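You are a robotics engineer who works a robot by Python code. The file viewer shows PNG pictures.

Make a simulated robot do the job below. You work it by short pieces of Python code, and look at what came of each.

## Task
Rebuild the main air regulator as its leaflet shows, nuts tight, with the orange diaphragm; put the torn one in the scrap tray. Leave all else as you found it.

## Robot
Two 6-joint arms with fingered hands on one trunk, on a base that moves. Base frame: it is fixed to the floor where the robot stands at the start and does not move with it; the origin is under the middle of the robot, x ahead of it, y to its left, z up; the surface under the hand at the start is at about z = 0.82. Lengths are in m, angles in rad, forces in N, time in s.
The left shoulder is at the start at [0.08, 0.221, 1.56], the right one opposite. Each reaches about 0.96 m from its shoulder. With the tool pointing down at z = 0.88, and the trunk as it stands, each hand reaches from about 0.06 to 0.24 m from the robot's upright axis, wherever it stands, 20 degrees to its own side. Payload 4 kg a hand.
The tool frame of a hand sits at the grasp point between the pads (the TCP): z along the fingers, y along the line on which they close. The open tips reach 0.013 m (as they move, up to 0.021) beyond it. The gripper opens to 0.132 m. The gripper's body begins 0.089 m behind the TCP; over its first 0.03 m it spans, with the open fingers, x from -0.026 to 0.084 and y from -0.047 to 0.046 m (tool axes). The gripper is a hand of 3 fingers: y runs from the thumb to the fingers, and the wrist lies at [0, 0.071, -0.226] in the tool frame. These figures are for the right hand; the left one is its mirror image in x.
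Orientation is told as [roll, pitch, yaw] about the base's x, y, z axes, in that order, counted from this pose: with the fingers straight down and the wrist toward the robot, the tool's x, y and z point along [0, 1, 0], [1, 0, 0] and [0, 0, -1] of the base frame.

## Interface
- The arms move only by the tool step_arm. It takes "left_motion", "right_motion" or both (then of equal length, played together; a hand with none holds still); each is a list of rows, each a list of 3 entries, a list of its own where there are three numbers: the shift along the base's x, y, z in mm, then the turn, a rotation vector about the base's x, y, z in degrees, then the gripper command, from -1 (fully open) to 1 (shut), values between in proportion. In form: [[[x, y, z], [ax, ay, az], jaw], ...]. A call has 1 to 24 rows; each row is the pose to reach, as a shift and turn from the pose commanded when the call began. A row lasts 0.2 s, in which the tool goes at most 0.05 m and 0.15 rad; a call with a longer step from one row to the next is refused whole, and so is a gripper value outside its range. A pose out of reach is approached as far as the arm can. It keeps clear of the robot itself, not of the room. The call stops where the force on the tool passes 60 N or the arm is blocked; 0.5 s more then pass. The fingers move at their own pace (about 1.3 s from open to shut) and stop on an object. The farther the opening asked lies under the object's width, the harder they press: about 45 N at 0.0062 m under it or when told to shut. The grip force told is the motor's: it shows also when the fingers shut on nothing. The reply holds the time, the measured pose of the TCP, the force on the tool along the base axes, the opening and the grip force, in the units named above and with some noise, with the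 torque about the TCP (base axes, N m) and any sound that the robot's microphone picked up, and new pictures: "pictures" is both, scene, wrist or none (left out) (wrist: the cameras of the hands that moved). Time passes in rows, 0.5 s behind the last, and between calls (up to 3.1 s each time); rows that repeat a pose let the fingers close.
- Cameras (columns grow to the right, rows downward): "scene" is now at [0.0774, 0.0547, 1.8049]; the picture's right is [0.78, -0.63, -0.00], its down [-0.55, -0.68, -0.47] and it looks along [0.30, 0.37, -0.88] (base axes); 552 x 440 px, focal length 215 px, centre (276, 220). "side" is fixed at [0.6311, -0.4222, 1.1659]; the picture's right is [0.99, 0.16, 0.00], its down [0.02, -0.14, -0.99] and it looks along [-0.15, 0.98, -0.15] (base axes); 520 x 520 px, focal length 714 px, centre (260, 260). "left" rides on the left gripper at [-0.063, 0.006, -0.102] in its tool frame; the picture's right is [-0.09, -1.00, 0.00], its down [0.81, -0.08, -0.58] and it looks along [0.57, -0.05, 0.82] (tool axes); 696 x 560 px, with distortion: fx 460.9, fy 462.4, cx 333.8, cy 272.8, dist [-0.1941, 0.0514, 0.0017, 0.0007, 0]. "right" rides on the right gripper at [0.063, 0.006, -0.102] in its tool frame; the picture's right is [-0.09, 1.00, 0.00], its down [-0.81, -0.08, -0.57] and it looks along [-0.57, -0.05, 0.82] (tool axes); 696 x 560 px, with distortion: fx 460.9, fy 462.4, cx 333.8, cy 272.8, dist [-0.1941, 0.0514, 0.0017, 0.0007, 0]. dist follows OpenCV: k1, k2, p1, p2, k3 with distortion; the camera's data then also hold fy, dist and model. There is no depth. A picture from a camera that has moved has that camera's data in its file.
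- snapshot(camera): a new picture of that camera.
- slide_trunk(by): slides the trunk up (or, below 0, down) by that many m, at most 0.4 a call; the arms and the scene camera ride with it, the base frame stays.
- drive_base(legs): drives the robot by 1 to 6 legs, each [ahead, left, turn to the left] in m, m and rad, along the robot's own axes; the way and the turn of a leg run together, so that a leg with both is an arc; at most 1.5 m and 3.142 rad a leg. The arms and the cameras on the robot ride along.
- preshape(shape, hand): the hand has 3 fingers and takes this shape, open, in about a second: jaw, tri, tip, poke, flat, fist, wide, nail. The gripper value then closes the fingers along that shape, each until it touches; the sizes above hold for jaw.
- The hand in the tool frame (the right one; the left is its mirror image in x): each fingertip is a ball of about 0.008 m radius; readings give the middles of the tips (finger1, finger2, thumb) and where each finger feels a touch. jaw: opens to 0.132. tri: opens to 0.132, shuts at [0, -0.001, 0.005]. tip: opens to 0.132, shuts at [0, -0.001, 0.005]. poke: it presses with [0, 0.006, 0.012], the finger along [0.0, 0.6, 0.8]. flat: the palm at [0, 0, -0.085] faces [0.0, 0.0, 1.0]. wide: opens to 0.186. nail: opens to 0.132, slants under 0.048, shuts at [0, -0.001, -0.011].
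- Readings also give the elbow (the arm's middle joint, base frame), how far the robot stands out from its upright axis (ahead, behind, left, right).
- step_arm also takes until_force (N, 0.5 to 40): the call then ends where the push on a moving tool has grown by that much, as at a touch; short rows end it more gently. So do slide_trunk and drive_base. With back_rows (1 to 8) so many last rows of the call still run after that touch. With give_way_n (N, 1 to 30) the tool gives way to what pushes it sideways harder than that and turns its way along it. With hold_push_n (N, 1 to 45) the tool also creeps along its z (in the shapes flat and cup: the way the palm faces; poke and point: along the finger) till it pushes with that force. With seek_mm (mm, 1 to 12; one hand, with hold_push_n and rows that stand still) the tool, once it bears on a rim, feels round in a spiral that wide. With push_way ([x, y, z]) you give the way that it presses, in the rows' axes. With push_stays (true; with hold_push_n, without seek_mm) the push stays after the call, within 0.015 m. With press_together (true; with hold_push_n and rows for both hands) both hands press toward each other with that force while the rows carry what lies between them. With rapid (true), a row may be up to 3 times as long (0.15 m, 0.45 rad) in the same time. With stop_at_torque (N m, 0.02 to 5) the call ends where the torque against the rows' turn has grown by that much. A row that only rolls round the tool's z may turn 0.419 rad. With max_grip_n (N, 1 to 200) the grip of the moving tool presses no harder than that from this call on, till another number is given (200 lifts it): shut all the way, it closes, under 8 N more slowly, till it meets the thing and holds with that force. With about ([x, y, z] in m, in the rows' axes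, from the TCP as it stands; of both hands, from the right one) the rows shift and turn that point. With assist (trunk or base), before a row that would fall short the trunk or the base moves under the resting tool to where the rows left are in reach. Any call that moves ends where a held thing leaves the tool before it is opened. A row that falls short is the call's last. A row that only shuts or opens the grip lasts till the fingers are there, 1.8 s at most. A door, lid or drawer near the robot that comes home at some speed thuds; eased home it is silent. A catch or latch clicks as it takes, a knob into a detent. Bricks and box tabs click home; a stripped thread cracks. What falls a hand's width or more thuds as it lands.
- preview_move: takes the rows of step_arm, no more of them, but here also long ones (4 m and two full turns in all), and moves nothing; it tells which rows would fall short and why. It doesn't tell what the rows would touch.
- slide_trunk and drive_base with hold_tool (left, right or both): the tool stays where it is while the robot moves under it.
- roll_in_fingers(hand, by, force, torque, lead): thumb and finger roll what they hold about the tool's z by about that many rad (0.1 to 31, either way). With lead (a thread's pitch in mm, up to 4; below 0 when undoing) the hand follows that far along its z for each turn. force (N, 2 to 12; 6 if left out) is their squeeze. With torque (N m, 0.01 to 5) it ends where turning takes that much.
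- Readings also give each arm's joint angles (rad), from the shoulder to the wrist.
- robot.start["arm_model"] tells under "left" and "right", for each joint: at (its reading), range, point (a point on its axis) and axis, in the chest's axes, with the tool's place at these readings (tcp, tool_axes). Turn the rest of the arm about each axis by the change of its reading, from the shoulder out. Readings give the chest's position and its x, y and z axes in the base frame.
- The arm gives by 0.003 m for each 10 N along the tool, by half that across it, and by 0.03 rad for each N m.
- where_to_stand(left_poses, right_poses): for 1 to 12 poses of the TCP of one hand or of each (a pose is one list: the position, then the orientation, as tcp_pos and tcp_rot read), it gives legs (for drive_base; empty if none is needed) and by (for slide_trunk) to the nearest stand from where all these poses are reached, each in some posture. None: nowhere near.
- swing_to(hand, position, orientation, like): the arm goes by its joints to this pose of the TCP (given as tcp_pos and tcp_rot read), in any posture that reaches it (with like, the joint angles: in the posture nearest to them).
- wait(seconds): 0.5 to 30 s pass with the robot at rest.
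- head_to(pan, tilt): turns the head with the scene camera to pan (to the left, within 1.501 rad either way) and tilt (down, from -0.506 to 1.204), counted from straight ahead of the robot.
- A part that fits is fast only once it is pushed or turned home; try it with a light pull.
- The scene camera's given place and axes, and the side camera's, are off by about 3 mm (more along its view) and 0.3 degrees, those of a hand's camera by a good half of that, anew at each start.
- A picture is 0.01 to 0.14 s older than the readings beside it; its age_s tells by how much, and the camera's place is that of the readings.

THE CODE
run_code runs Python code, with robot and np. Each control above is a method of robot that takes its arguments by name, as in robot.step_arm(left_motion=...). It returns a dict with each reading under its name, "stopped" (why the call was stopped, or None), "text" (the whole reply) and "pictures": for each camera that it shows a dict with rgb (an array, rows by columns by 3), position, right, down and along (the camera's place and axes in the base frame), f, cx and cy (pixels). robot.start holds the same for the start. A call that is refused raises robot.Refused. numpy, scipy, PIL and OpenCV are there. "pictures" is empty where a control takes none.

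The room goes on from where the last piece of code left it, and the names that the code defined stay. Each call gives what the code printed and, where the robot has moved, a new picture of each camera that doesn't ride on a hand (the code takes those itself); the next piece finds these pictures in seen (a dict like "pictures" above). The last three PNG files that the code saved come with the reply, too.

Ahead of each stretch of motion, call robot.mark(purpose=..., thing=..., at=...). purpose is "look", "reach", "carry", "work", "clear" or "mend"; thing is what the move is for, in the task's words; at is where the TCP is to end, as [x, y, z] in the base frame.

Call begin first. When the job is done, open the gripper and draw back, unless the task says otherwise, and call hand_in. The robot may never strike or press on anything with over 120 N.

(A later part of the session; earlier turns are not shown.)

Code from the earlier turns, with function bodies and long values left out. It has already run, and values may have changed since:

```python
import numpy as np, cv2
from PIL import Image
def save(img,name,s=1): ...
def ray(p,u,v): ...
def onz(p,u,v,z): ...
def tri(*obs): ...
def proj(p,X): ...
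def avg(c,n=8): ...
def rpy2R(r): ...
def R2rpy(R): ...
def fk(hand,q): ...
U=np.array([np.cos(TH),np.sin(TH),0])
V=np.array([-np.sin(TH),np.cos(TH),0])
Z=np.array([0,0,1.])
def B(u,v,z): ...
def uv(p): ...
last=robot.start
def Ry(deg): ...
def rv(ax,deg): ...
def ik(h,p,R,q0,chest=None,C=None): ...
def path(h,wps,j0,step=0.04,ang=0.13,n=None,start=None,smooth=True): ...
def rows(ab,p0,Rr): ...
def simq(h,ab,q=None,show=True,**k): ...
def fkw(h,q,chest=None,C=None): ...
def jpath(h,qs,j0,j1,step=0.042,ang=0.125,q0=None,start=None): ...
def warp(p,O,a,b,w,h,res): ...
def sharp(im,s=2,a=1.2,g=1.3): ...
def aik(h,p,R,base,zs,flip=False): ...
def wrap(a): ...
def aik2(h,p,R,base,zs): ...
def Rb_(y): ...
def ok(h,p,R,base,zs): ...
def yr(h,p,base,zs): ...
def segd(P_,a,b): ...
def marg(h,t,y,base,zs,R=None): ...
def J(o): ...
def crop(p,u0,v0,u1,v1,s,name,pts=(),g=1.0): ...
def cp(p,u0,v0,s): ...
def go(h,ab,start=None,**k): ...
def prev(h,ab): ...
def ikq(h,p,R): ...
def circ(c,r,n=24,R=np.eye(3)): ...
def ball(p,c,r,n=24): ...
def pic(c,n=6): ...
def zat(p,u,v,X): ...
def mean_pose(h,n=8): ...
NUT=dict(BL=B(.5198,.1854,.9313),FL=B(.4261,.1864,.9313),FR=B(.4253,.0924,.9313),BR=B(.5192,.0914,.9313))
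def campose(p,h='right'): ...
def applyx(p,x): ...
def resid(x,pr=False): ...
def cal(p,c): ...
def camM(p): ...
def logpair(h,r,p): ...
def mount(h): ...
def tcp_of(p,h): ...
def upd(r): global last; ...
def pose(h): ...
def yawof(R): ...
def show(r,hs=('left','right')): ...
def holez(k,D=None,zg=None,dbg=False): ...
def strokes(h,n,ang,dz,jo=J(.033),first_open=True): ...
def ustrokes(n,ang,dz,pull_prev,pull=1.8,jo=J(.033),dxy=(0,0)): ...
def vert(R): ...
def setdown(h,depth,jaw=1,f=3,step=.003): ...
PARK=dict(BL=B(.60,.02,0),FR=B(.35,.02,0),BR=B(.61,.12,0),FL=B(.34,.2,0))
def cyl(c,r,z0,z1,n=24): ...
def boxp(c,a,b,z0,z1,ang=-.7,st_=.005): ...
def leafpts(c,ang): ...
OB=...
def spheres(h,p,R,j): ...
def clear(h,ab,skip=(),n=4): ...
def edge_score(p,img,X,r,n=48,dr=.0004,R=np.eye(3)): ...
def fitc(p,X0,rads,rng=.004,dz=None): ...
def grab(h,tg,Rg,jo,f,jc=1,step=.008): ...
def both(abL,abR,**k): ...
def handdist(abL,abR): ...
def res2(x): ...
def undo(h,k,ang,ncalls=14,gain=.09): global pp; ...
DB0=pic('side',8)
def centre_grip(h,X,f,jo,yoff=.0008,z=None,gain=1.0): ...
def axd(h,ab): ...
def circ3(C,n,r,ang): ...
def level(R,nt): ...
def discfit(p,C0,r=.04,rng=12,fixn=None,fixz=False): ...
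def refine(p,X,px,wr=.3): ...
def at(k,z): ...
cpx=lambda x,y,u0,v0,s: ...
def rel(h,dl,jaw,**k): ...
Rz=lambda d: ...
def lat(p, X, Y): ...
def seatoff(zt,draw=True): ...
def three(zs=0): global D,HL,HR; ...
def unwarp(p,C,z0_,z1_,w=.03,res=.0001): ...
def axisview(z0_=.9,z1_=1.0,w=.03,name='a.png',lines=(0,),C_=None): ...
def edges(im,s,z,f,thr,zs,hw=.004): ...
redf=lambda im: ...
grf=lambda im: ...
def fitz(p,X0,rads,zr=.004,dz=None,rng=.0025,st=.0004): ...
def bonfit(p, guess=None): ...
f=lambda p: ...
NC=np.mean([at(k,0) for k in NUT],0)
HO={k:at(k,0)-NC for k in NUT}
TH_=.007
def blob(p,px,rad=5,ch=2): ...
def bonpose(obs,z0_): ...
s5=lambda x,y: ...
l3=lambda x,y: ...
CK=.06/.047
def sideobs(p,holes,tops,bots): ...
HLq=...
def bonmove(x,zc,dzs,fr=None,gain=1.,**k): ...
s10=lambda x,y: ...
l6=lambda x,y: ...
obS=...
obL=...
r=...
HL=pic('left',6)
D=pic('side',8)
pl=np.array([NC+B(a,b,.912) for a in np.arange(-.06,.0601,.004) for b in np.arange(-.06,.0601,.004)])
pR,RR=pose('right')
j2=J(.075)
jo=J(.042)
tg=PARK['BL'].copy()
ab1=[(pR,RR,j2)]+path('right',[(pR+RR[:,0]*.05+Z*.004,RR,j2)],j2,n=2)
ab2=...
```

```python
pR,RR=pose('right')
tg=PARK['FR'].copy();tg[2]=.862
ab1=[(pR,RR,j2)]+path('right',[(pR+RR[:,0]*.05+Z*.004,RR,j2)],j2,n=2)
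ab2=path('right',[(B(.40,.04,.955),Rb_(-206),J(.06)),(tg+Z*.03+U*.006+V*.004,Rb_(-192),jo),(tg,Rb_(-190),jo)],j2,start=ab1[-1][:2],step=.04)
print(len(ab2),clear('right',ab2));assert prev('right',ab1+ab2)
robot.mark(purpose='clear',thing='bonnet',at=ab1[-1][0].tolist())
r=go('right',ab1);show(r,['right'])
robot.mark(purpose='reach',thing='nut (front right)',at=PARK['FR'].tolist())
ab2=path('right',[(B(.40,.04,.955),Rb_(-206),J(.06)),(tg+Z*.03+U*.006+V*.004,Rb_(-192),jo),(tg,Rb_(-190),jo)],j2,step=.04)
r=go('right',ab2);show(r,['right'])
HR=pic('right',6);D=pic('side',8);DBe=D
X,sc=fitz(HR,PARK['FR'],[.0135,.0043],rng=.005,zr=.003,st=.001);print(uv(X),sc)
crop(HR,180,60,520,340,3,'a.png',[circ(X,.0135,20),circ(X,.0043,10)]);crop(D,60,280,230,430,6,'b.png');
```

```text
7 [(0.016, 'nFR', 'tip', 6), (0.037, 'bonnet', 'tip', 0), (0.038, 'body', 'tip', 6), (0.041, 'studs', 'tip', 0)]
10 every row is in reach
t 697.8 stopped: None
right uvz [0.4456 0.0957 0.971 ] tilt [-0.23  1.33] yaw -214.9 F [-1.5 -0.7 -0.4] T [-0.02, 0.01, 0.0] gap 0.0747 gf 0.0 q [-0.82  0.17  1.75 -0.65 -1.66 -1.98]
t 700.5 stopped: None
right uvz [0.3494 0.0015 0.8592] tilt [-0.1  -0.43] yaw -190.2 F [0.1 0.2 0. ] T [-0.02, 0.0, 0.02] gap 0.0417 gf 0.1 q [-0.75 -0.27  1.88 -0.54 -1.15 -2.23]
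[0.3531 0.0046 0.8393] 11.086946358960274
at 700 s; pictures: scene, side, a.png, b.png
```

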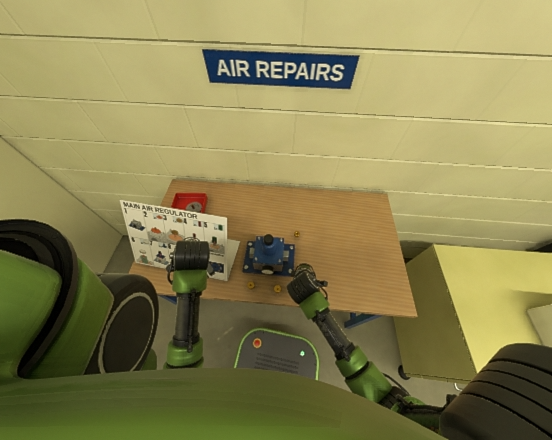

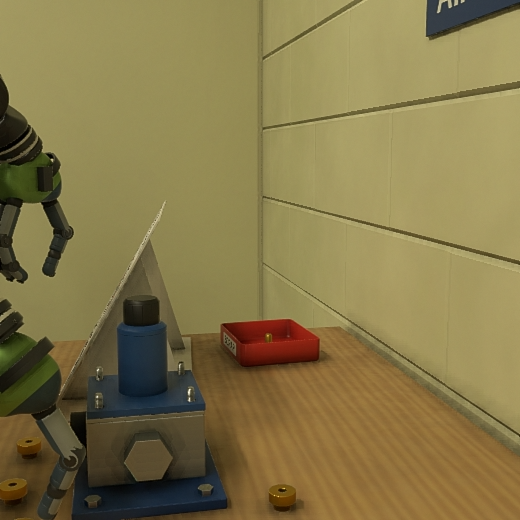

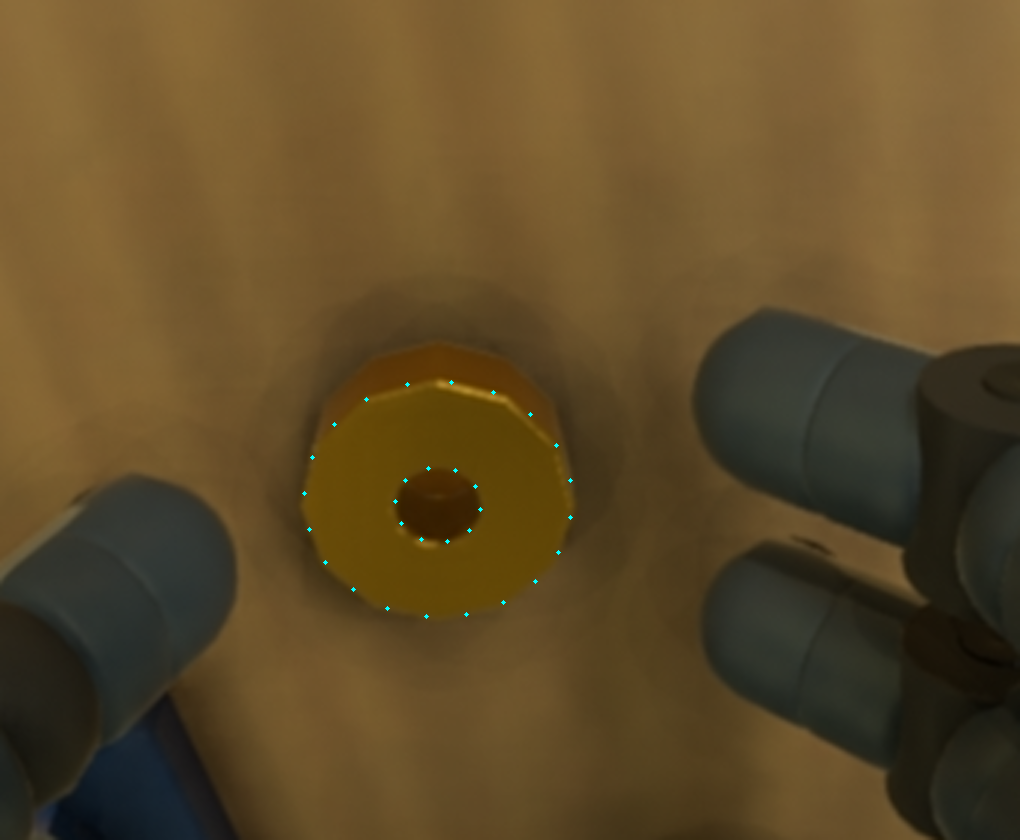

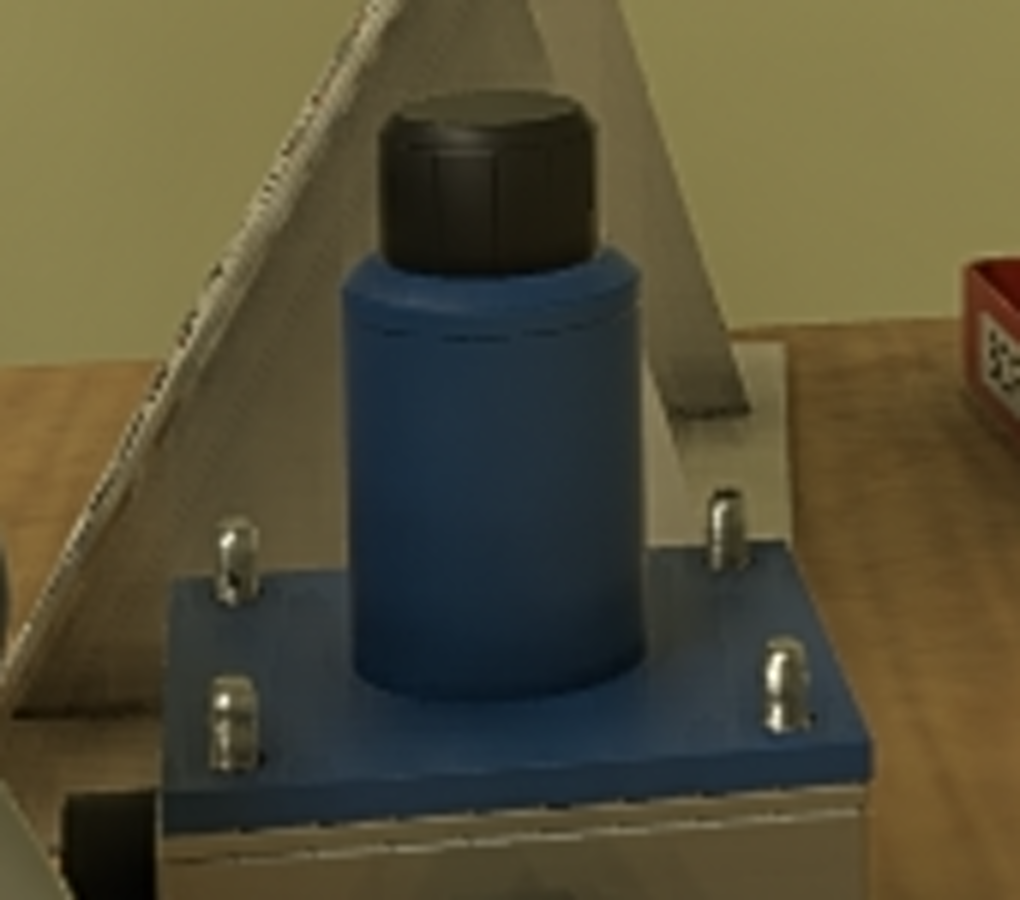

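```python
def picknut(h,X,Rg,jo):
    global HN
    p0,R_=pose(h);t=X-.0008*Rg[:,1];t[2]=X[2]+.003
    r=go(h,path(h,[(t+Z*.009,Rg,J(.039)),(t,Rg,J(.036))],jo,n=3));show(r,[h])
    HN=pic(h,6);p0,R_=pose(h)
    X,sc=fitz(HN,X,[.0135,.0043],rng=.003,zr=.003,st=.0005);e=R_.T@(X-p0);print(uv(X),sc,e)
    if abs(e[0])<.004 and abs(e[1]-.0008)<.004 and -.002<e[2]<.007:
        r=centre_grip(h,X,20,J(.036),z=X[2]+.0006);show(r,[h]);print(r[h+'_fingertips'])
    HN=pic(h,6);p0,R_=pose(h)
    X,sc=fitz(HN,p0+R_@np.array([0,.001,.0006]),[.0135,.0043],rng=.002,zr=.003,st=.0003);e=R_.T@(X-p0);print(uv(X),sc,e)
    crop(HN,220,120,480,340,4,'a.png',[circ(X,.0135,20),circ(X,.0043,10),circ(X-Z*.01,.0135,20)])
    return e
en=picknut('right',X,Rb_(-190),jo)
```

```text
t 701.5 stopped: None
right uvz [0.3536 0.0036 0.8439] tilt [-0.08  0.03] yaw -189.8 F [-0.7  0.5  0. ] T [-0.03, 0.02, 0.01] gap 0.0348 gf 0.0 q [-0.74 -0.26  1.83 -0.53 -1.1  -2.22]
[0.3534 0.004  0.8398] 11.403466805119296 [-0.0004  0.0002  0.0041]
t 703.3 stopped: None
right uvz [0.3536 0.0047 0.8408] tilt [-0.2  -0.04] yaw -189.8 F [ 0.2 -0.3  0.4] T [0.02, 0.0, 0.03] gap 0.0186 gf 19.8 q [-0.74 -0.26  1.82 -0.54 -1.09 -2.22]
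   left_mean force : [0.02, -0.01, 0.23]
   right_mean force : [-0.24, -0.01, 0.36]
   right_touch : [[0.0094, 0.0114, 0.006], [-0.0099, 0.0131, 0.0048], [-0.0008, -0.0114, 0.0036]]
[[0.012, 0.0149, 0.0043], [-0.0122, 0.0185, 0.0054], [0.0004, -0.0172, 0.0024]]
[0.3517 0.0055 0.8402] 9.875000172335323 [-0.0005  0.002   0.0006]
at 703 s; pictures: scene, side, a.png
```

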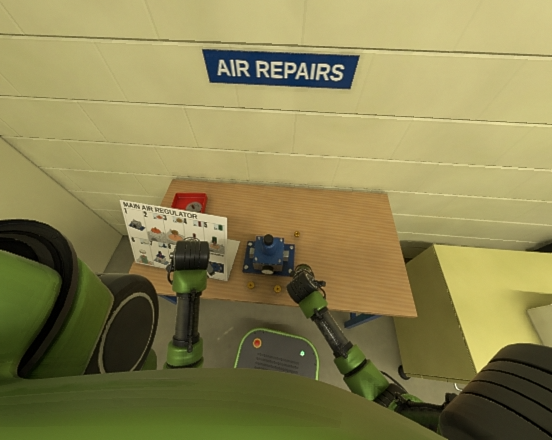

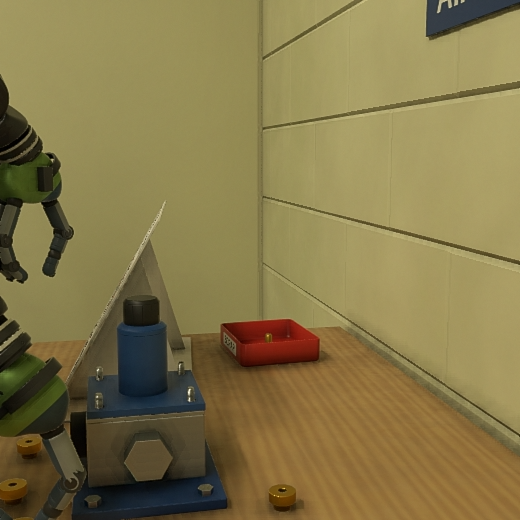

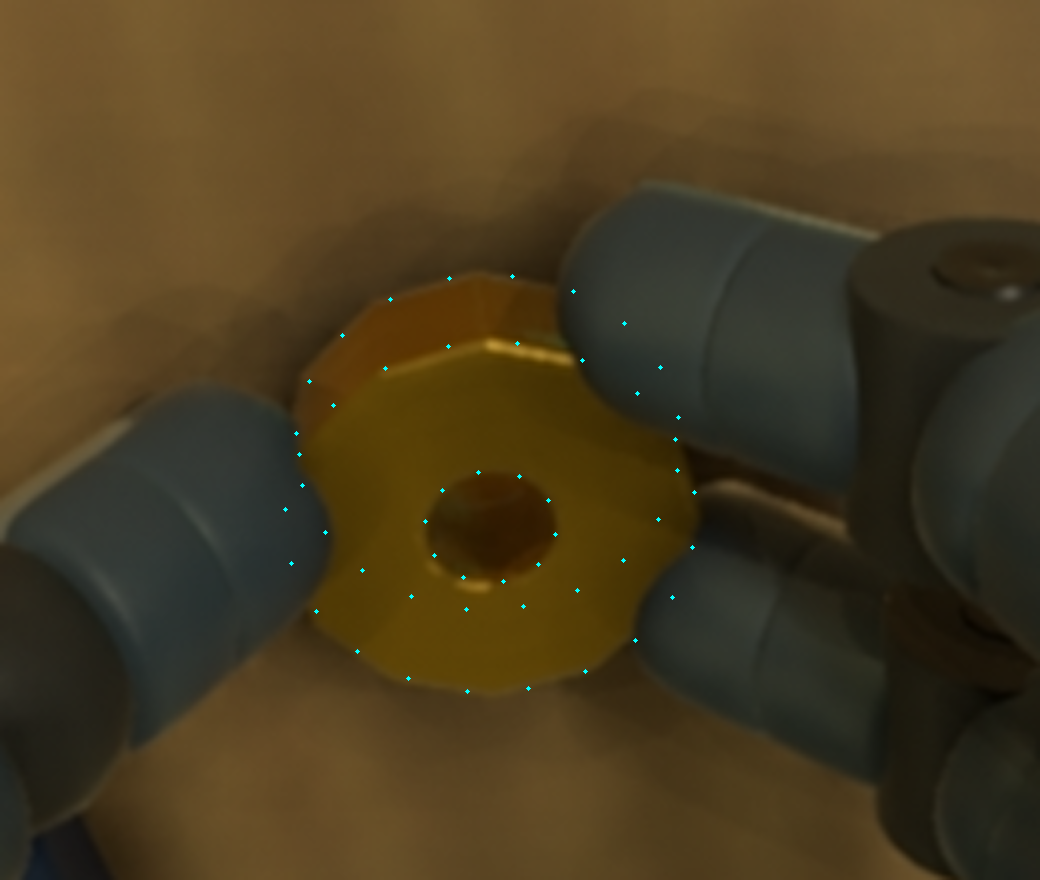

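```python
h='right';k='FR';OB.pop('nFR');p0,R_=pose(h);Rg=Rb_(-180)
tg=at(k,.9495)-Rg@np.array([en[0],.0012,0])
ab=path(h,[(p0+Z*.04,R_,1),(B(.39,.04,.945),Rb_(-185),1),(tg+Z*.008-B(.01,.012,0),Rg,1),(tg,Rg,1)],1,step=.03)
print(len(ab),clear(h,ab));assert prev(h,ab)
for p,R,j in ab: print(uv(p),end=' ')
robot.mark(purpose='carry',thing='nut (front right)',at=at(k,.936).tolist())
r=go(h,ab);show(r,[h])
def nutview(k,cams=('side','left','right'),z0_=.905,z1_=.965,w=.022,name='a.png',g=1.5):
    global D,HL,HR
    D=pic('side',10);HL=pic('left',6);HR=pic('right',6);ims=[]
    for nm in cams:
        p=dict(side=D,left=HL,right=HR)[nm];im,s,z,n=unwarp(p,at(k,0),z0_,z1_,w,res=.00007);print(nm,'lat dir',uv(n))
        im=np.clip(im*g,0,255).astype(np.uint8).copy()
        for l in (0,.004,.0135):
            for sg in (-1,1): im[::8,int(round((sg*l+w)/.00007))]=(0,255,255)
        for zz in np.arange(z0_+.005,z1_,.01): im[int(round((z1_-zz)/.00007)),:20]=(255,255,255)
        ims.append(im)
    Image.fromarray(np.hstack(ims)).save(name)
nutview(k)
Image.fromarray(np.hstack([f(HL),f(HR)])).save('b.png')
```

```text
8 [(0.01, 'bonnet', 'k1', 7), (0.016, 'studs', 'tip', 7), (0.024, 'plate', 'tip', 7), (0.031, 'body', 'tip', 7)]
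8 every row is in reach
[0.3536 0.0047 0.8549] [0.3536 0.0047 0.8809] [0.3599 0.0101 0.9056] [0.3742 0.0232 0.9285] [0.3893 0.0392 0.9444] [0.4033 0.0595 0.9539] [0.4183 0.0812 0.9568] [0.426  0.0903 0.9495] t 705.6 stopped: None
right uvz [0.4258 0.0911 0.9501] tilt [0.14 0.03] yaw -179.9 F [ 0.3 -0.   0.3] T [0.03, 0.02, -0.03] gap 0.0181 gf 20.0 q [-0.79  0.03  1.86 -0.42 -1.32 -2.49]
   right_touch : [[0.0091, 0.0096, 0.005], [-0.009, 0.0129, 0.0053], [-0.0011, -0.0111, 0.0025]]
side lat dir [-1.     -0.0058  0.    ]
left lat dir [ 0.922   0.3873 -0.    ]
right lat dir [-0.9964  0.0843  0.    ]
at 706 s; pictures: scene, side, a.png, b.png
```

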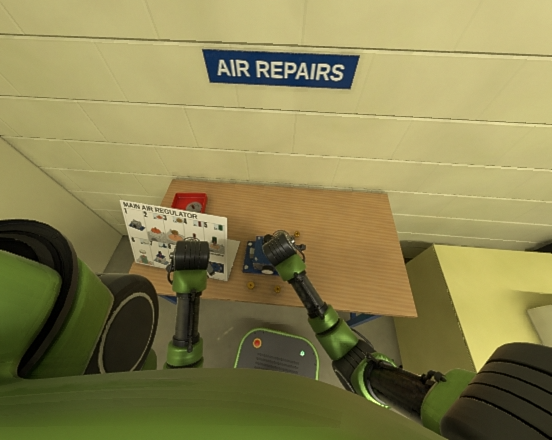

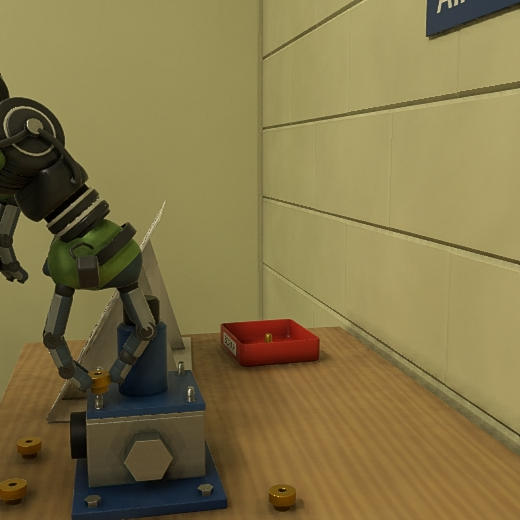

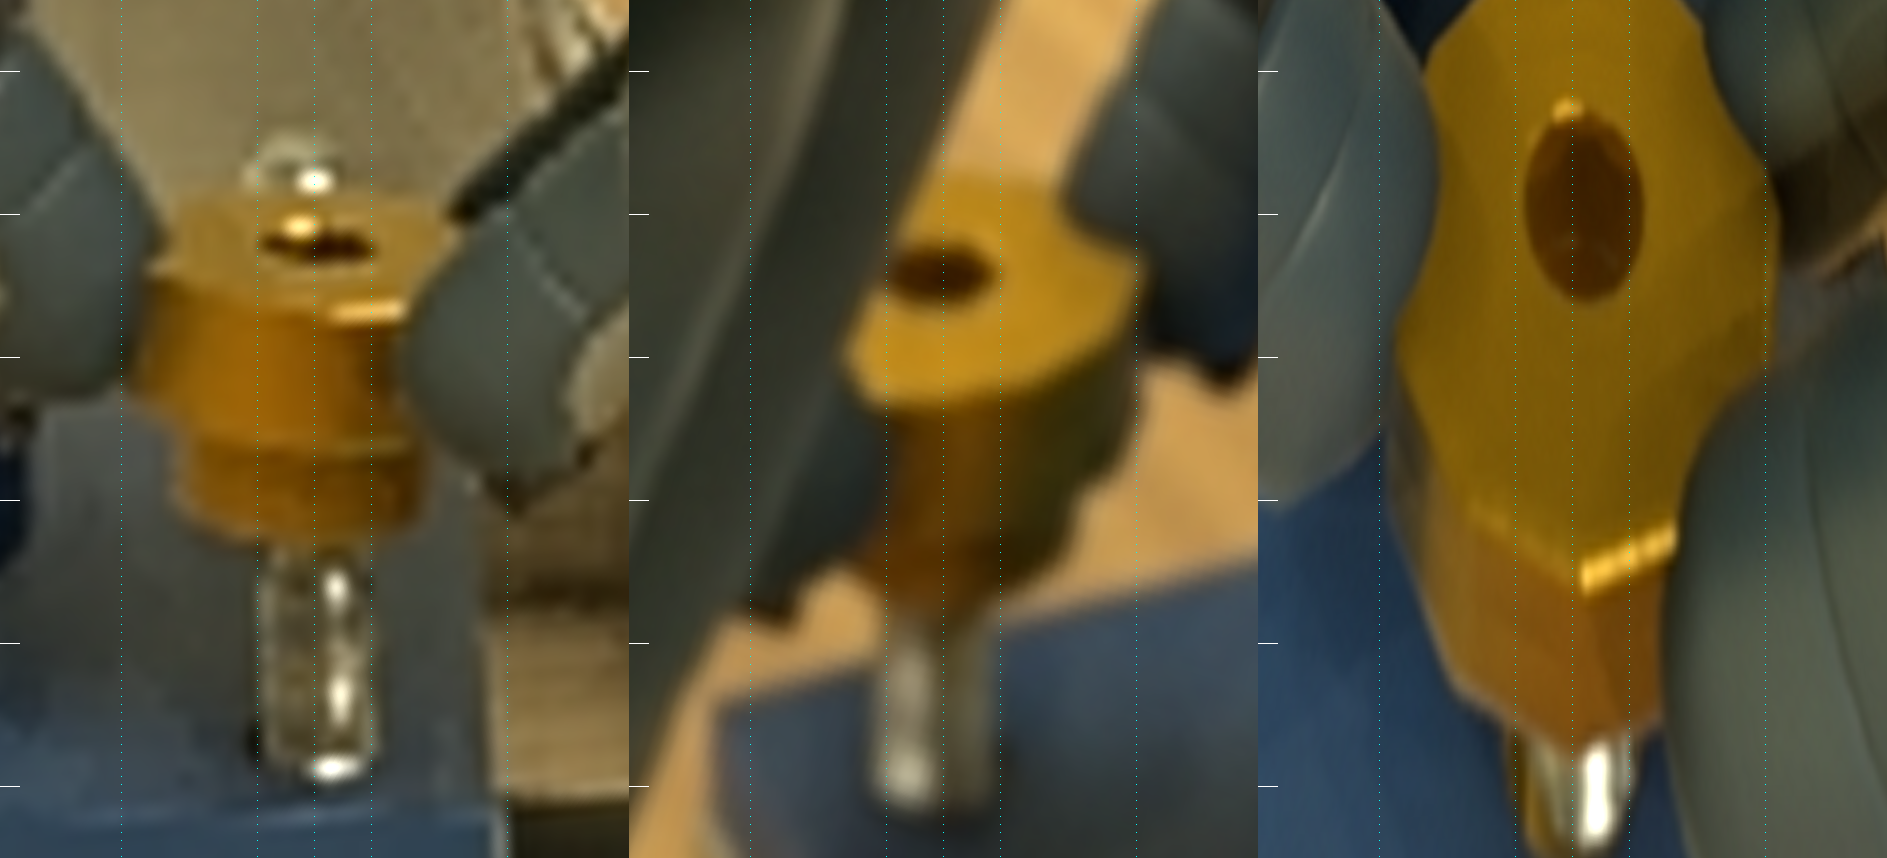

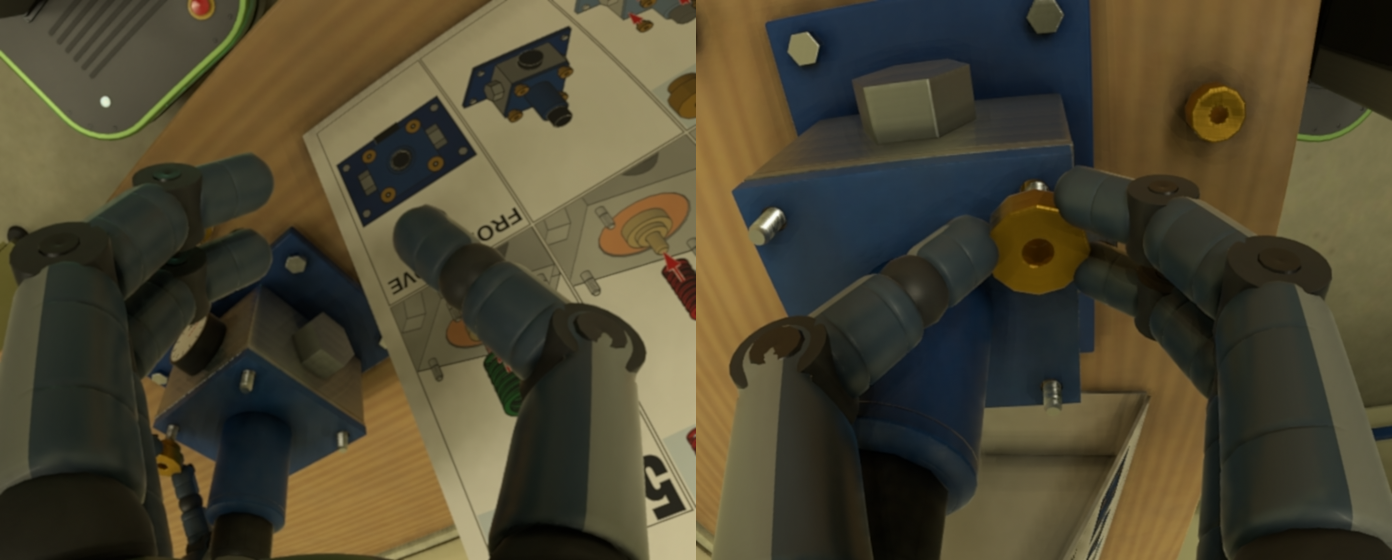

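```python
r=rel('right',[(-.0003,-.0012,-.0012),(-.0003,-.0012,-.0022),(-.0003,-.0012,-.0022)],1,max_grip_n=8);show(r,['right']);print(r['right_fingertips'])
nutview(k)
```

```text
t 706.8 stopped: None
right uvz [0.427  0.0904 0.9459] tilt [0.17 0.05] yaw -180.0 F [-0.1  0.   0.3] T [0.02, -0.01, -0.02] gap 0.0183 gf 8.2 q [-0.79  0.02  1.86 -0.42 -1.31 -2.49]
   right_touch : [[0.0085, 0.0105, 0.0047], [-0.0088, 0.0123, 0.0049], [-0.0006, -0.0136, 0.0041]]
[[0.012, 0.0149, 0.0043], [-0.0119, 0.0183, 0.0049], [-0.0006, -0.0189, 0.005]]
side lat dir [-1.     -0.0058  0.    ]
left lat dir [ 0.9222  0.3867 -0.    ]
right lat dir [-0.9977  0.068   0.    ]
at 707 s; pictures: scene, side, a.png
```

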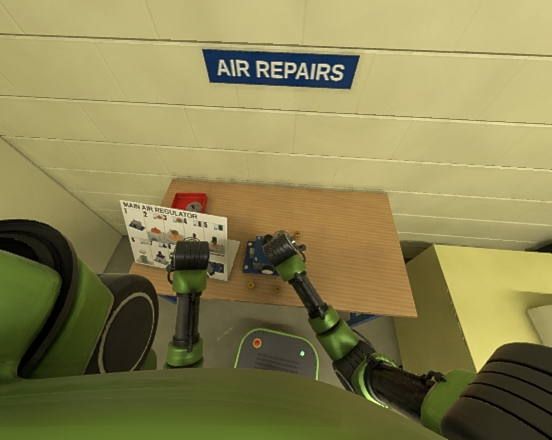

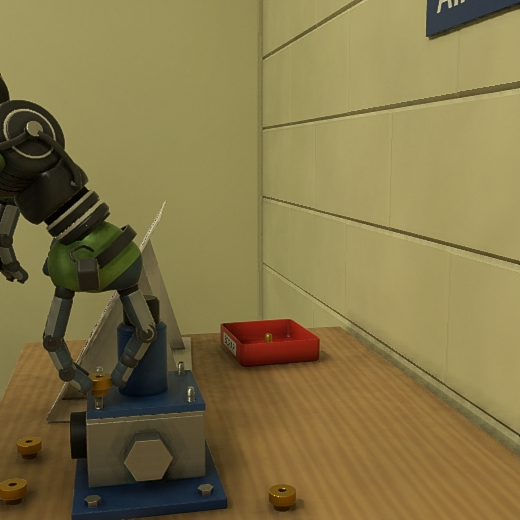

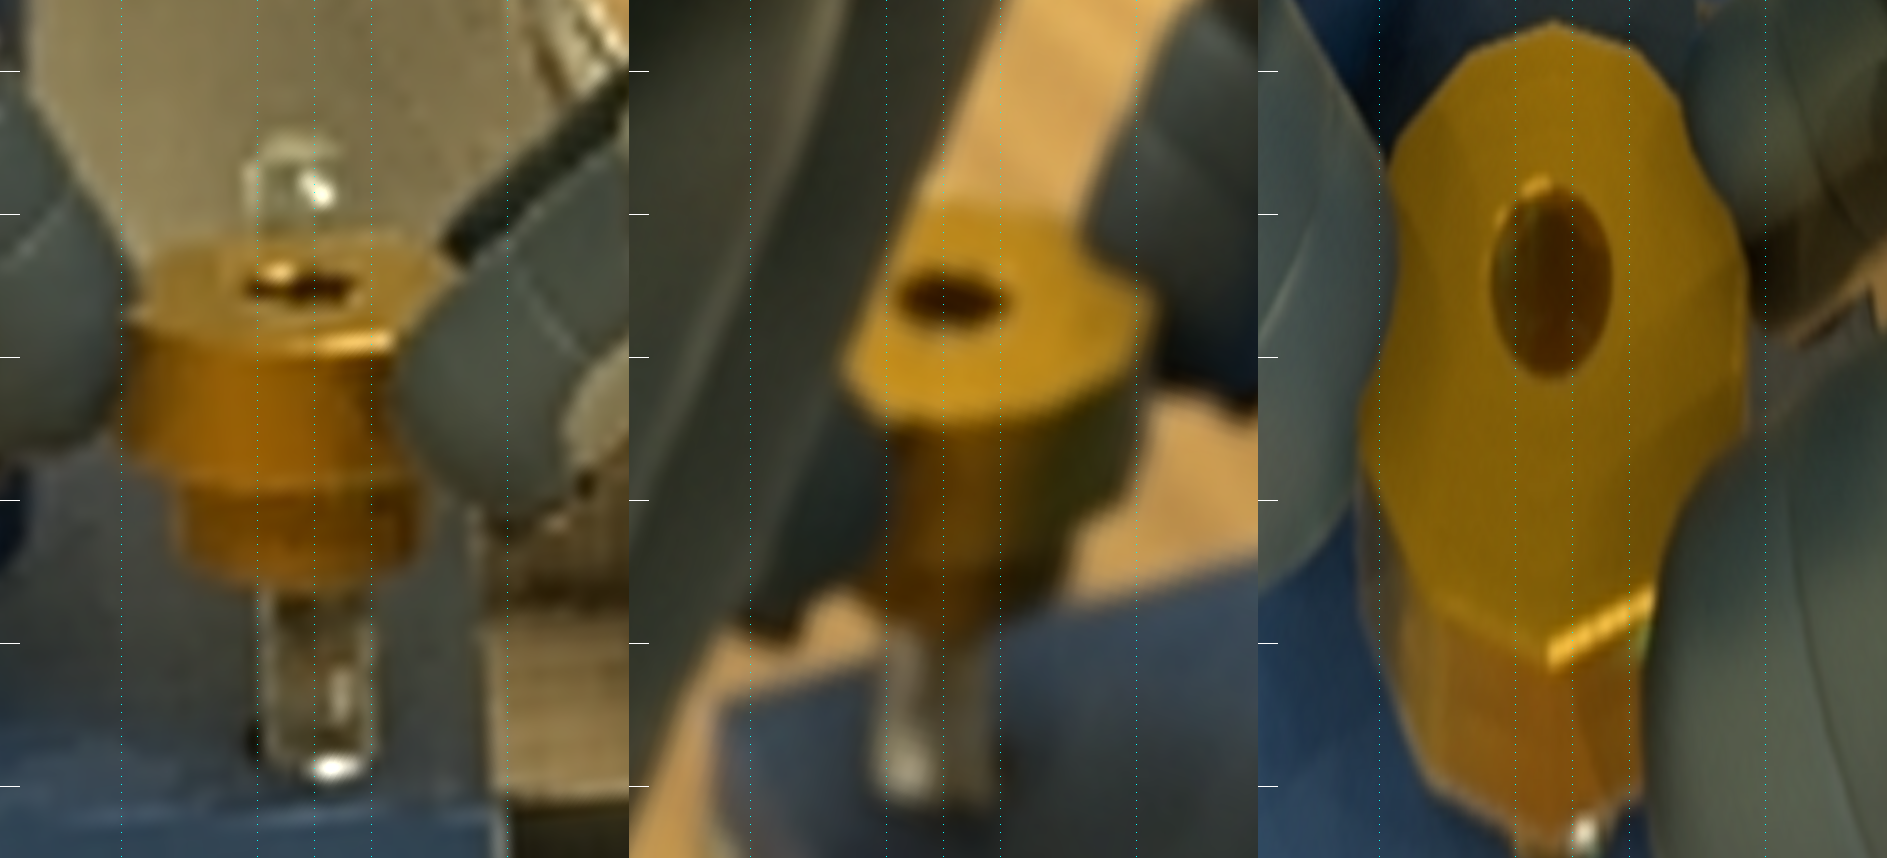

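```python
a,b=-.00125,-.0001
r=rel('right',[(a,b,0),(a,b,-.0015),(a,b,-.003),(a,b,-.005),(a,b,-.007),(a,b,-.009),(a,b,-.0105),(a,b,-.012)],1,until_force=3);show(r,['right'])
nutview(k);print(holez(k,D))
```

```text
t 708.8 stopped: stopped in row 8 (right hand): the force on the tool changed by as much as was asked; the commanded pose now lies on the row's line, as far along as the tool got
right uvz [0.4245 0.0895 0.9368] tilt [0.11 0.02] yaw -180.0 F [ 1.   1.7 -0.8] T [0.0, -0.02, 0.02] gap 0.019 gf 8.2 q [-0.79  0.01  1.84 -0.43 -1.29 -2.47]
   right_touch : [[0.0079, 0.0083, 0.0054], [-0.0101, 0.012, 0.0051], [-0.0011, -0.0131, 0.0041]]
   stopped in row 8 (right hand) : the force on the tool changed by as much as was asked; the commanded pose now lies on the row's line, as far along as the tool got
side lat dir [-1.     -0.0058  0.    ]
left lat dir [ 0.9239  0.3826 -0.    ]
right lat dir [-0.9947  0.1028  0.    ]
(np.float64(0.9357999999999993), np.float32(37.0634))
at 709 s; pictures: scene, side, a.png
```

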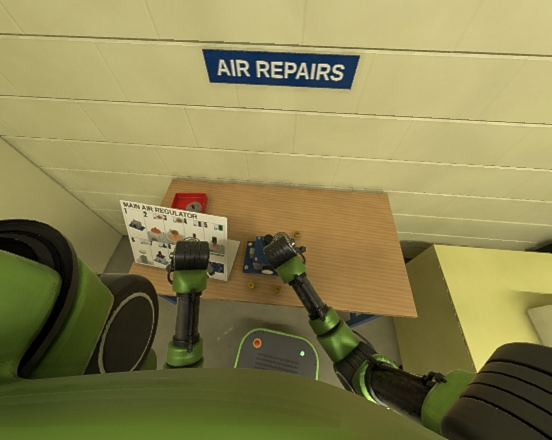

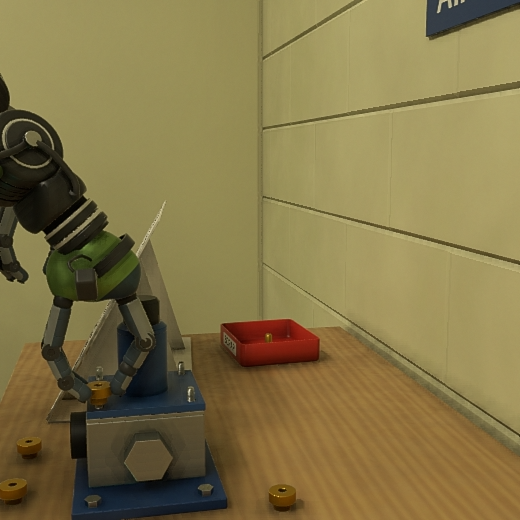

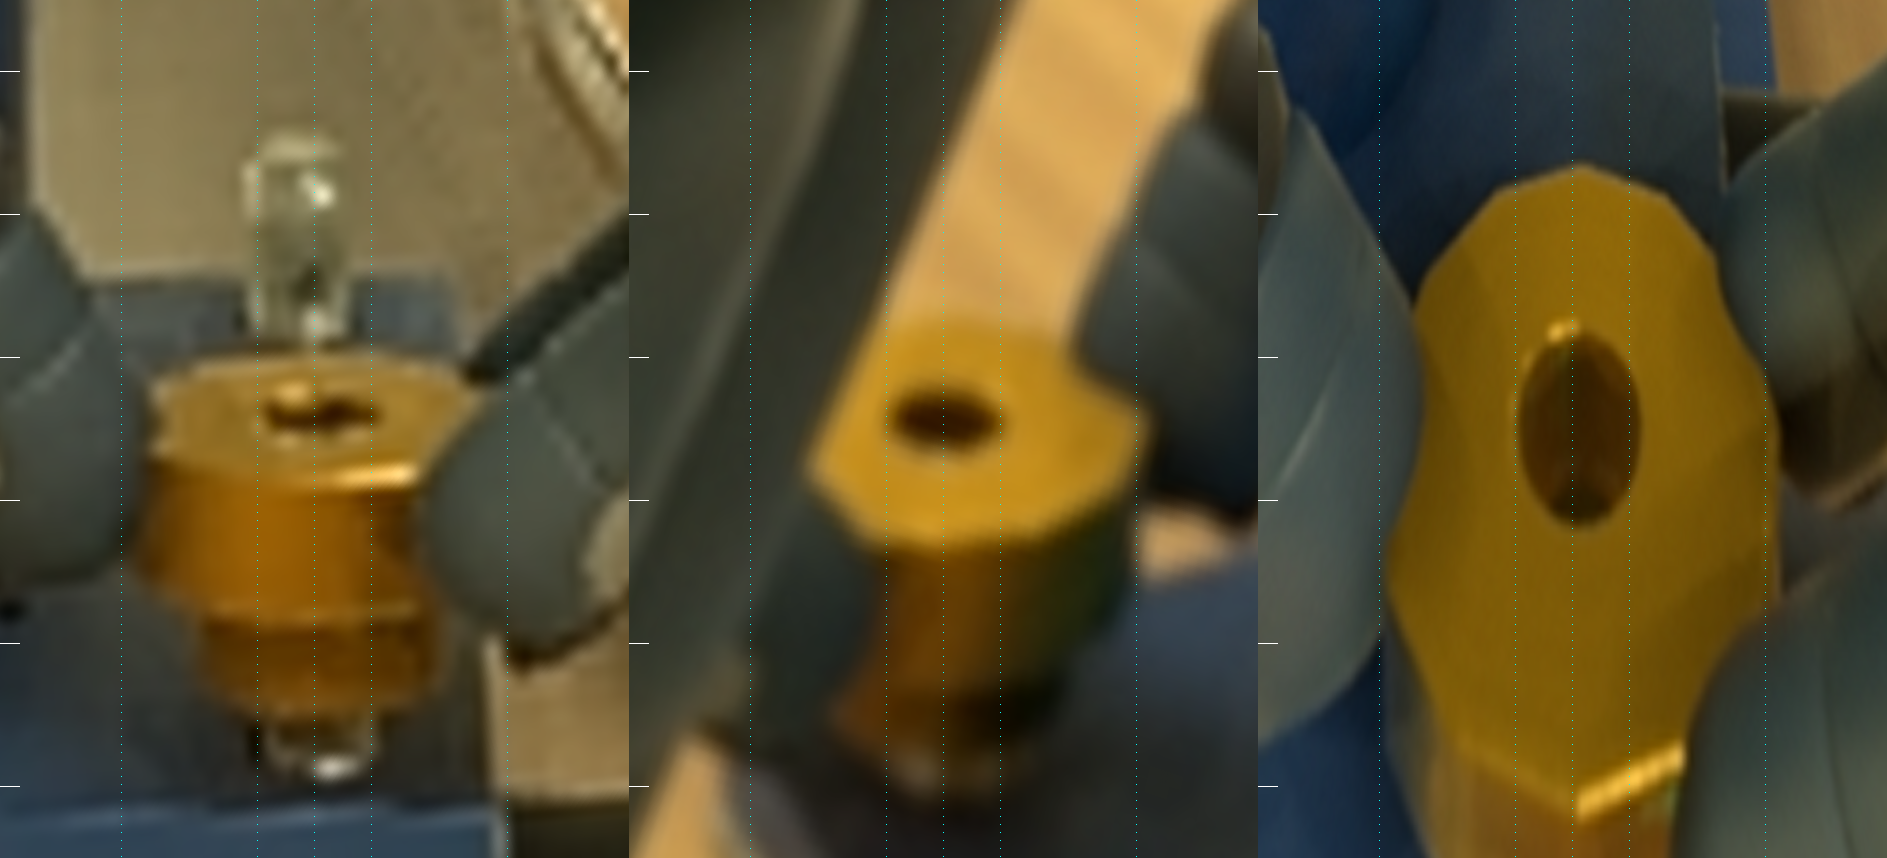

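```python
JO=J(.033)
def turnrows(s,a0,a1,jaw,first=None):
    """rows from angle a0 to a1 at shift s; with first (a new shift), the first row is a short one"""
    out=[];sg=np.sign(a1-a0)
    if first is not None:
        a0=a0+sg*8.;s=first;out.append([list(s),[0,0,a0],jaw])
    m=int(np.ceil(abs(a1-a0)/23.8))
    return out+[[list(s),[0,0,round(a0+(a1-a0)*i/m,2)],jaw] for i in range(1,m+1)]
def tstrokes(n,ahi,alo,dz,dxy=(0,0),push=0.):
    """starts shut at angle 0; n x (turn to alo, open, back to ahi, shut)"""
    out=[];s=[0,0,0];a=0.
    for i in range(n):
        if push:
            s=[s[0],s[1],round(s[2]-push,2)];out+=turnrows(s,a,alo,1,first=s)
        else: out+=turnrows(s,a,alo,1)
        out.append([list(s),[0,0,alo],JO])
        s=[dxy[0],dxy[1],round(s[2]+push+dz,2)];out+=turnrows(s,alo,ahi,JO,first=s)
        out.append([list(s),[0,0,ahi],1]);a=ahi
    return out
RNG=dict(FR=(-177.,-245.5),BL=(-192.,-263.),FL=(-109.,-180.),BR=(-104.,-170.))
def rep(h,k,r):
    p,R=pose(h);z,s_=holez(k)
    print('t',r['time_s'],round(tight[k]),'nut z %.4f (%.0f)'%(z,s_),uv(p),'yaw %.1f'%yawof(R),'F',uv(np.array(r[h+'_contact_force'])).round(1),'Tz',r[h+'_torque'][2],'gap',r[h+'_finger_gap'],[(x,r[x]) for x in r if 'lean' in x or 'sound' in x or 'heard' in x or 'micro' in x],r['stopped'])
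    return z
tight={k:0 for k in NUT}
y0=yawof(pose(h)[1]);ahi,alo=round(RNG[k][0]-y0,1),round(RNG[k][1]-y0,1)
rw=tstrokes(2,ahi,alo,-.3,dxy=(.1,.2),push=.9);print(len(rw),ahi,alo)
robot.mark(purpose='work',thing='nut (front right)',at=at(k,.931).tolist())
r=upd(robot.step_arm(right_motion=rw,max_grip_n=11));tight[k]+=-alo+ahi-alo;rep(h,k,r)
nutview(k)
```

```text
20 3.0 -65.5
t 716.4 134 nut z 0.9352 (38) [0.4251 0.0898 0.9381] yaw -176.8 F [ 0.7 -0.1  0.3] Tz 0.02 gap 0.02 [] None
side lat dir [-1.     -0.0058  0.    ]
left lat dir [ 0.9233  0.384  -0.    ]
right lat dir [-0.9992  0.0404  0.    ]
at 716 s; pictures: scene, side, a.png
```

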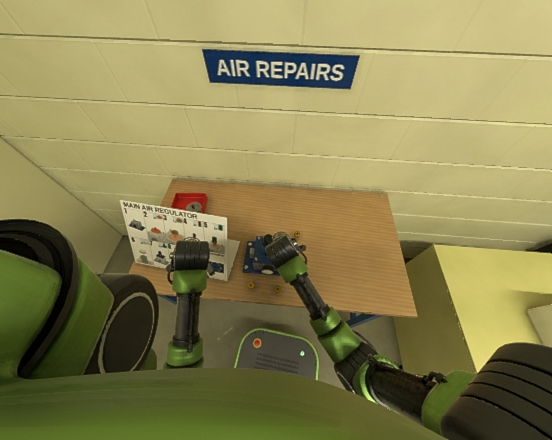

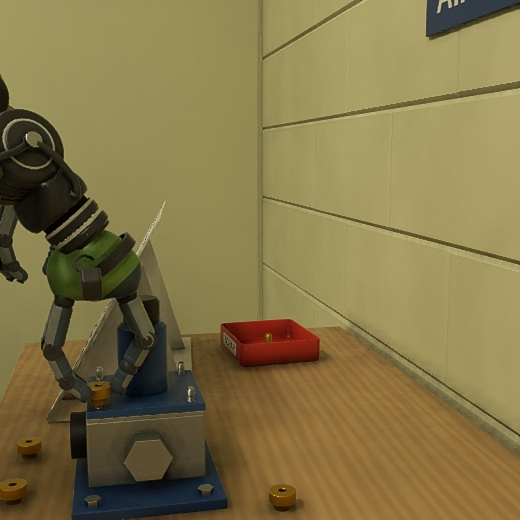

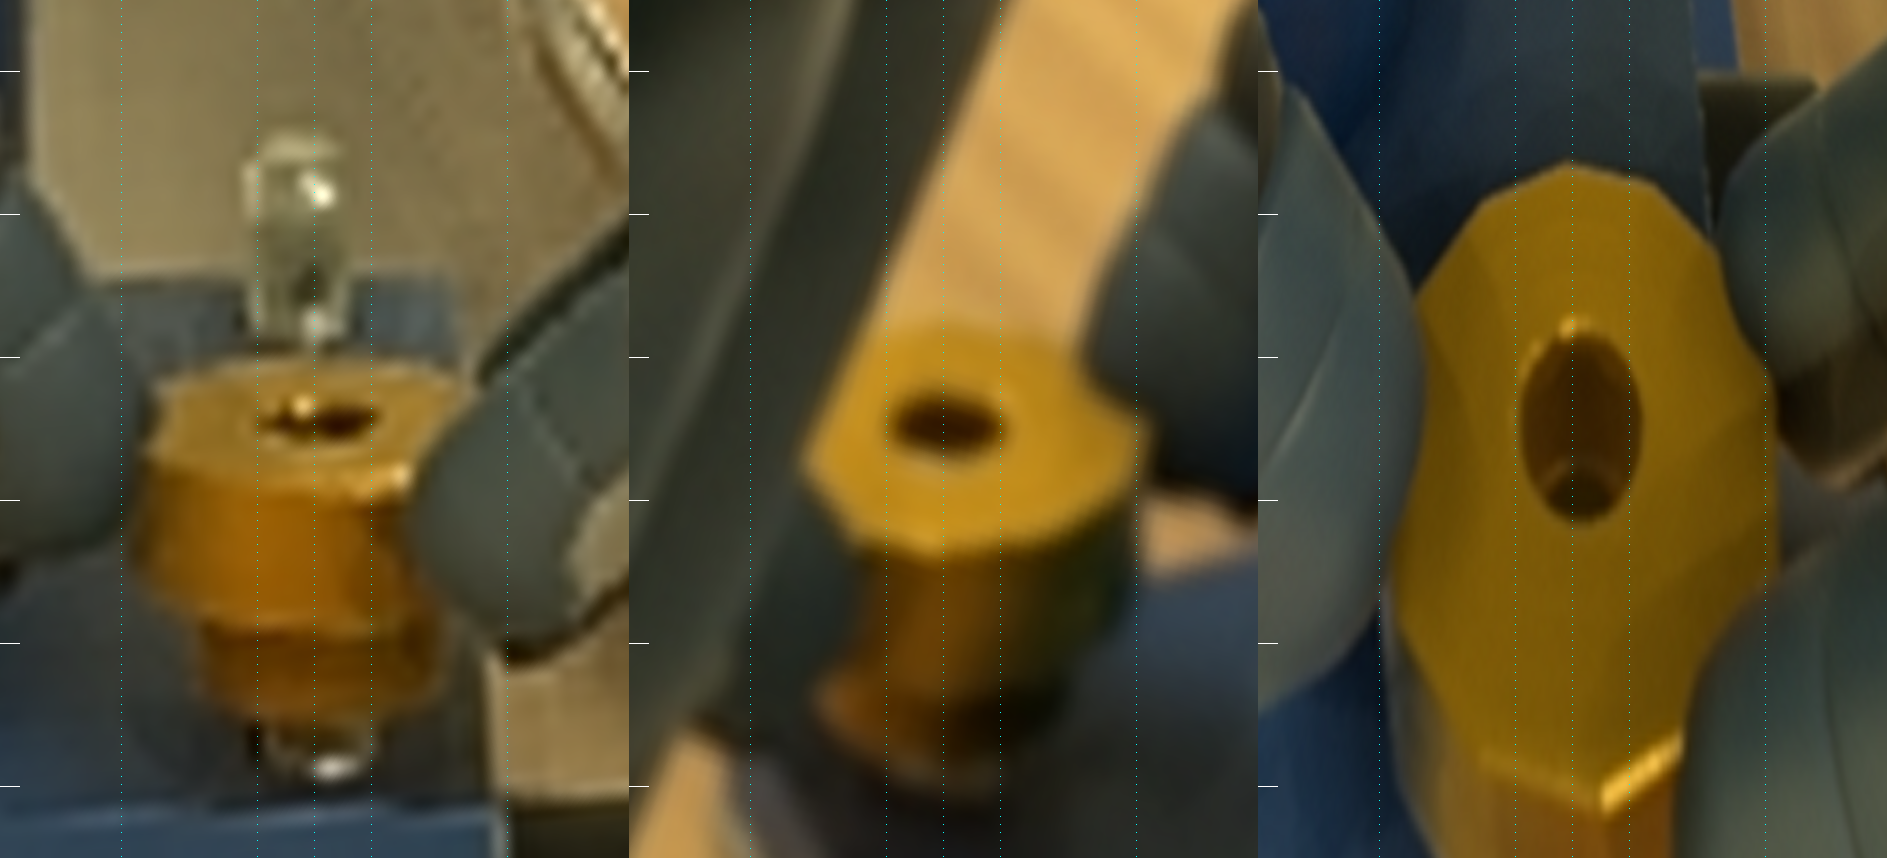

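```python
def nutrel(h):
    H=pic(h,4);p,R=tcp_of(H,h)
    X,sc=fitz(H,p+R@np.array([0,.001,.001]),[.0135,.0043],rng=.002,zr=.003,st=.0005)
    return R.T@(X-p),R,sc
def rundown(h,k,ncalls,zstop=.9314,tstop=1e9,force=12):
    for i in range(ncalls):
        e,R,sc=nutrel(h);F=np.array(last[h+'_contact_force']);y0=yawof(R)
        ew=R@np.array([e[0],e[1]-.001,0])*1000
        dxy=tuple(np.clip(F[:2]*.06+ew[:2]*.3,-.7,.7).round(2))
        dz=float(np.clip(-.22-.2*(e[2]*1000-.6),-.7,.1))
        ahi,alo=round(RNG[k][0]-y0,1),round(RNG[k][1]-y0,1)
        if abs(ahi)<1: alo-=ahi;ahi=0.
        r=upd(robot.step_arm(**{h+'_motion':tstrokes(2,ahi,alo,dz,dxy=dxy)},max_grip_n=force));tight[k]+=-alo+ahi-alo
        print('e',(e*1000).round(1),end=' ');z=rep(h,k,r)
        if r['stopped'] or (h=='right' and z<=zstop) or tight[k]>=tstop: break
    return r
r=rundown(h,k,11)
nutview(k)
```

```text
e [-0.4  0.9  1.5] t 724.5 271 nut z 0.9348 (42) [0.4254 0.0888 0.937 ] yaw -177.0 F [ 3.9 -1.1 -0.3] Tz 0.02 gap 0.0181 [] None
e [-0.9  0.3  0. ] t 732.6 408 nut z 0.9346 (34) [0.4253 0.09   0.9379] yaw -176.9 F [ 0.  -0.5  1. ] Tz -0.03 gap 0.0216 [] None
e [-0.  -0.3  1.5] t 739.8 545 nut z 0.9341 (43) [0.4249 0.0894 0.9361] yaw -176.8 F [-0.6 -0.1  0.6] Tz 0.01 gap 0.0202 [] None
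e [-0.2  0.3  0. ] t 747.1 682 nut z 0.9338 (41) [0.4256 0.0902 0.9353] yaw -176.8 F [0.8 0.7 0.2] Tz 0.03 gap 0.0187 [] None
e [-0.1  1.5 -0. ] t 754.5 819 nut z 0.9332 (38) [0.4247 0.0894 0.9366] yaw -176.8 F [-1.2 -0.6  0.7] Tz -0.01 gap 0.02 [] None
e [-0.4 -0.1  0.5] t 761.8 956 nut z 0.9327 (39) [0.4268 0.0894 0.9363] yaw -176.8 F [ 0.5 -0.6  0.7] Tz 0.01 gap 0.0182 [] None
e [-0.5  1.   1.5] t 769.0 1093 nut z 0.9325 (38) [0.4253 0.0907 0.9345] yaw -176.9 F [0.4 0.8 0.5] Tz 0.05 gap 0.0189 [] None
e [ 0.9  1.5 -0.5] t 776.4 1230 nut z 0.9321 (48) [0.4255 0.0903 0.9345] yaw -176.9 F [ 0.6 -0.2 -0.2] Tz 0.02 gap 0.0212 [] None
e [0.1 1.6 0.5] t 783.5 1367 nut z 0.9318 (44) [0.4262 0.0898 0.9338] yaw -177.2 F [-0.1 -0.6  0.4] Tz 0.0 gap 0.0204 [] None
e [-0.5  1.3  0.5] t 790.9 1504 nut z 0.9312 (37) [0.4264 0.0902 0.9335] yaw -176.9 F [0.1 0.1 0.1] Tz -0.02 gap 0.0214 [] None
side lat dir [-1.     -0.0058  0.    ]
left lat dir [ 0.9236  0.3835 -0.    ]
right lat dir [-0.9997  0.0251  0.    ]
at 791 s; pictures: scene, side, a.png
```

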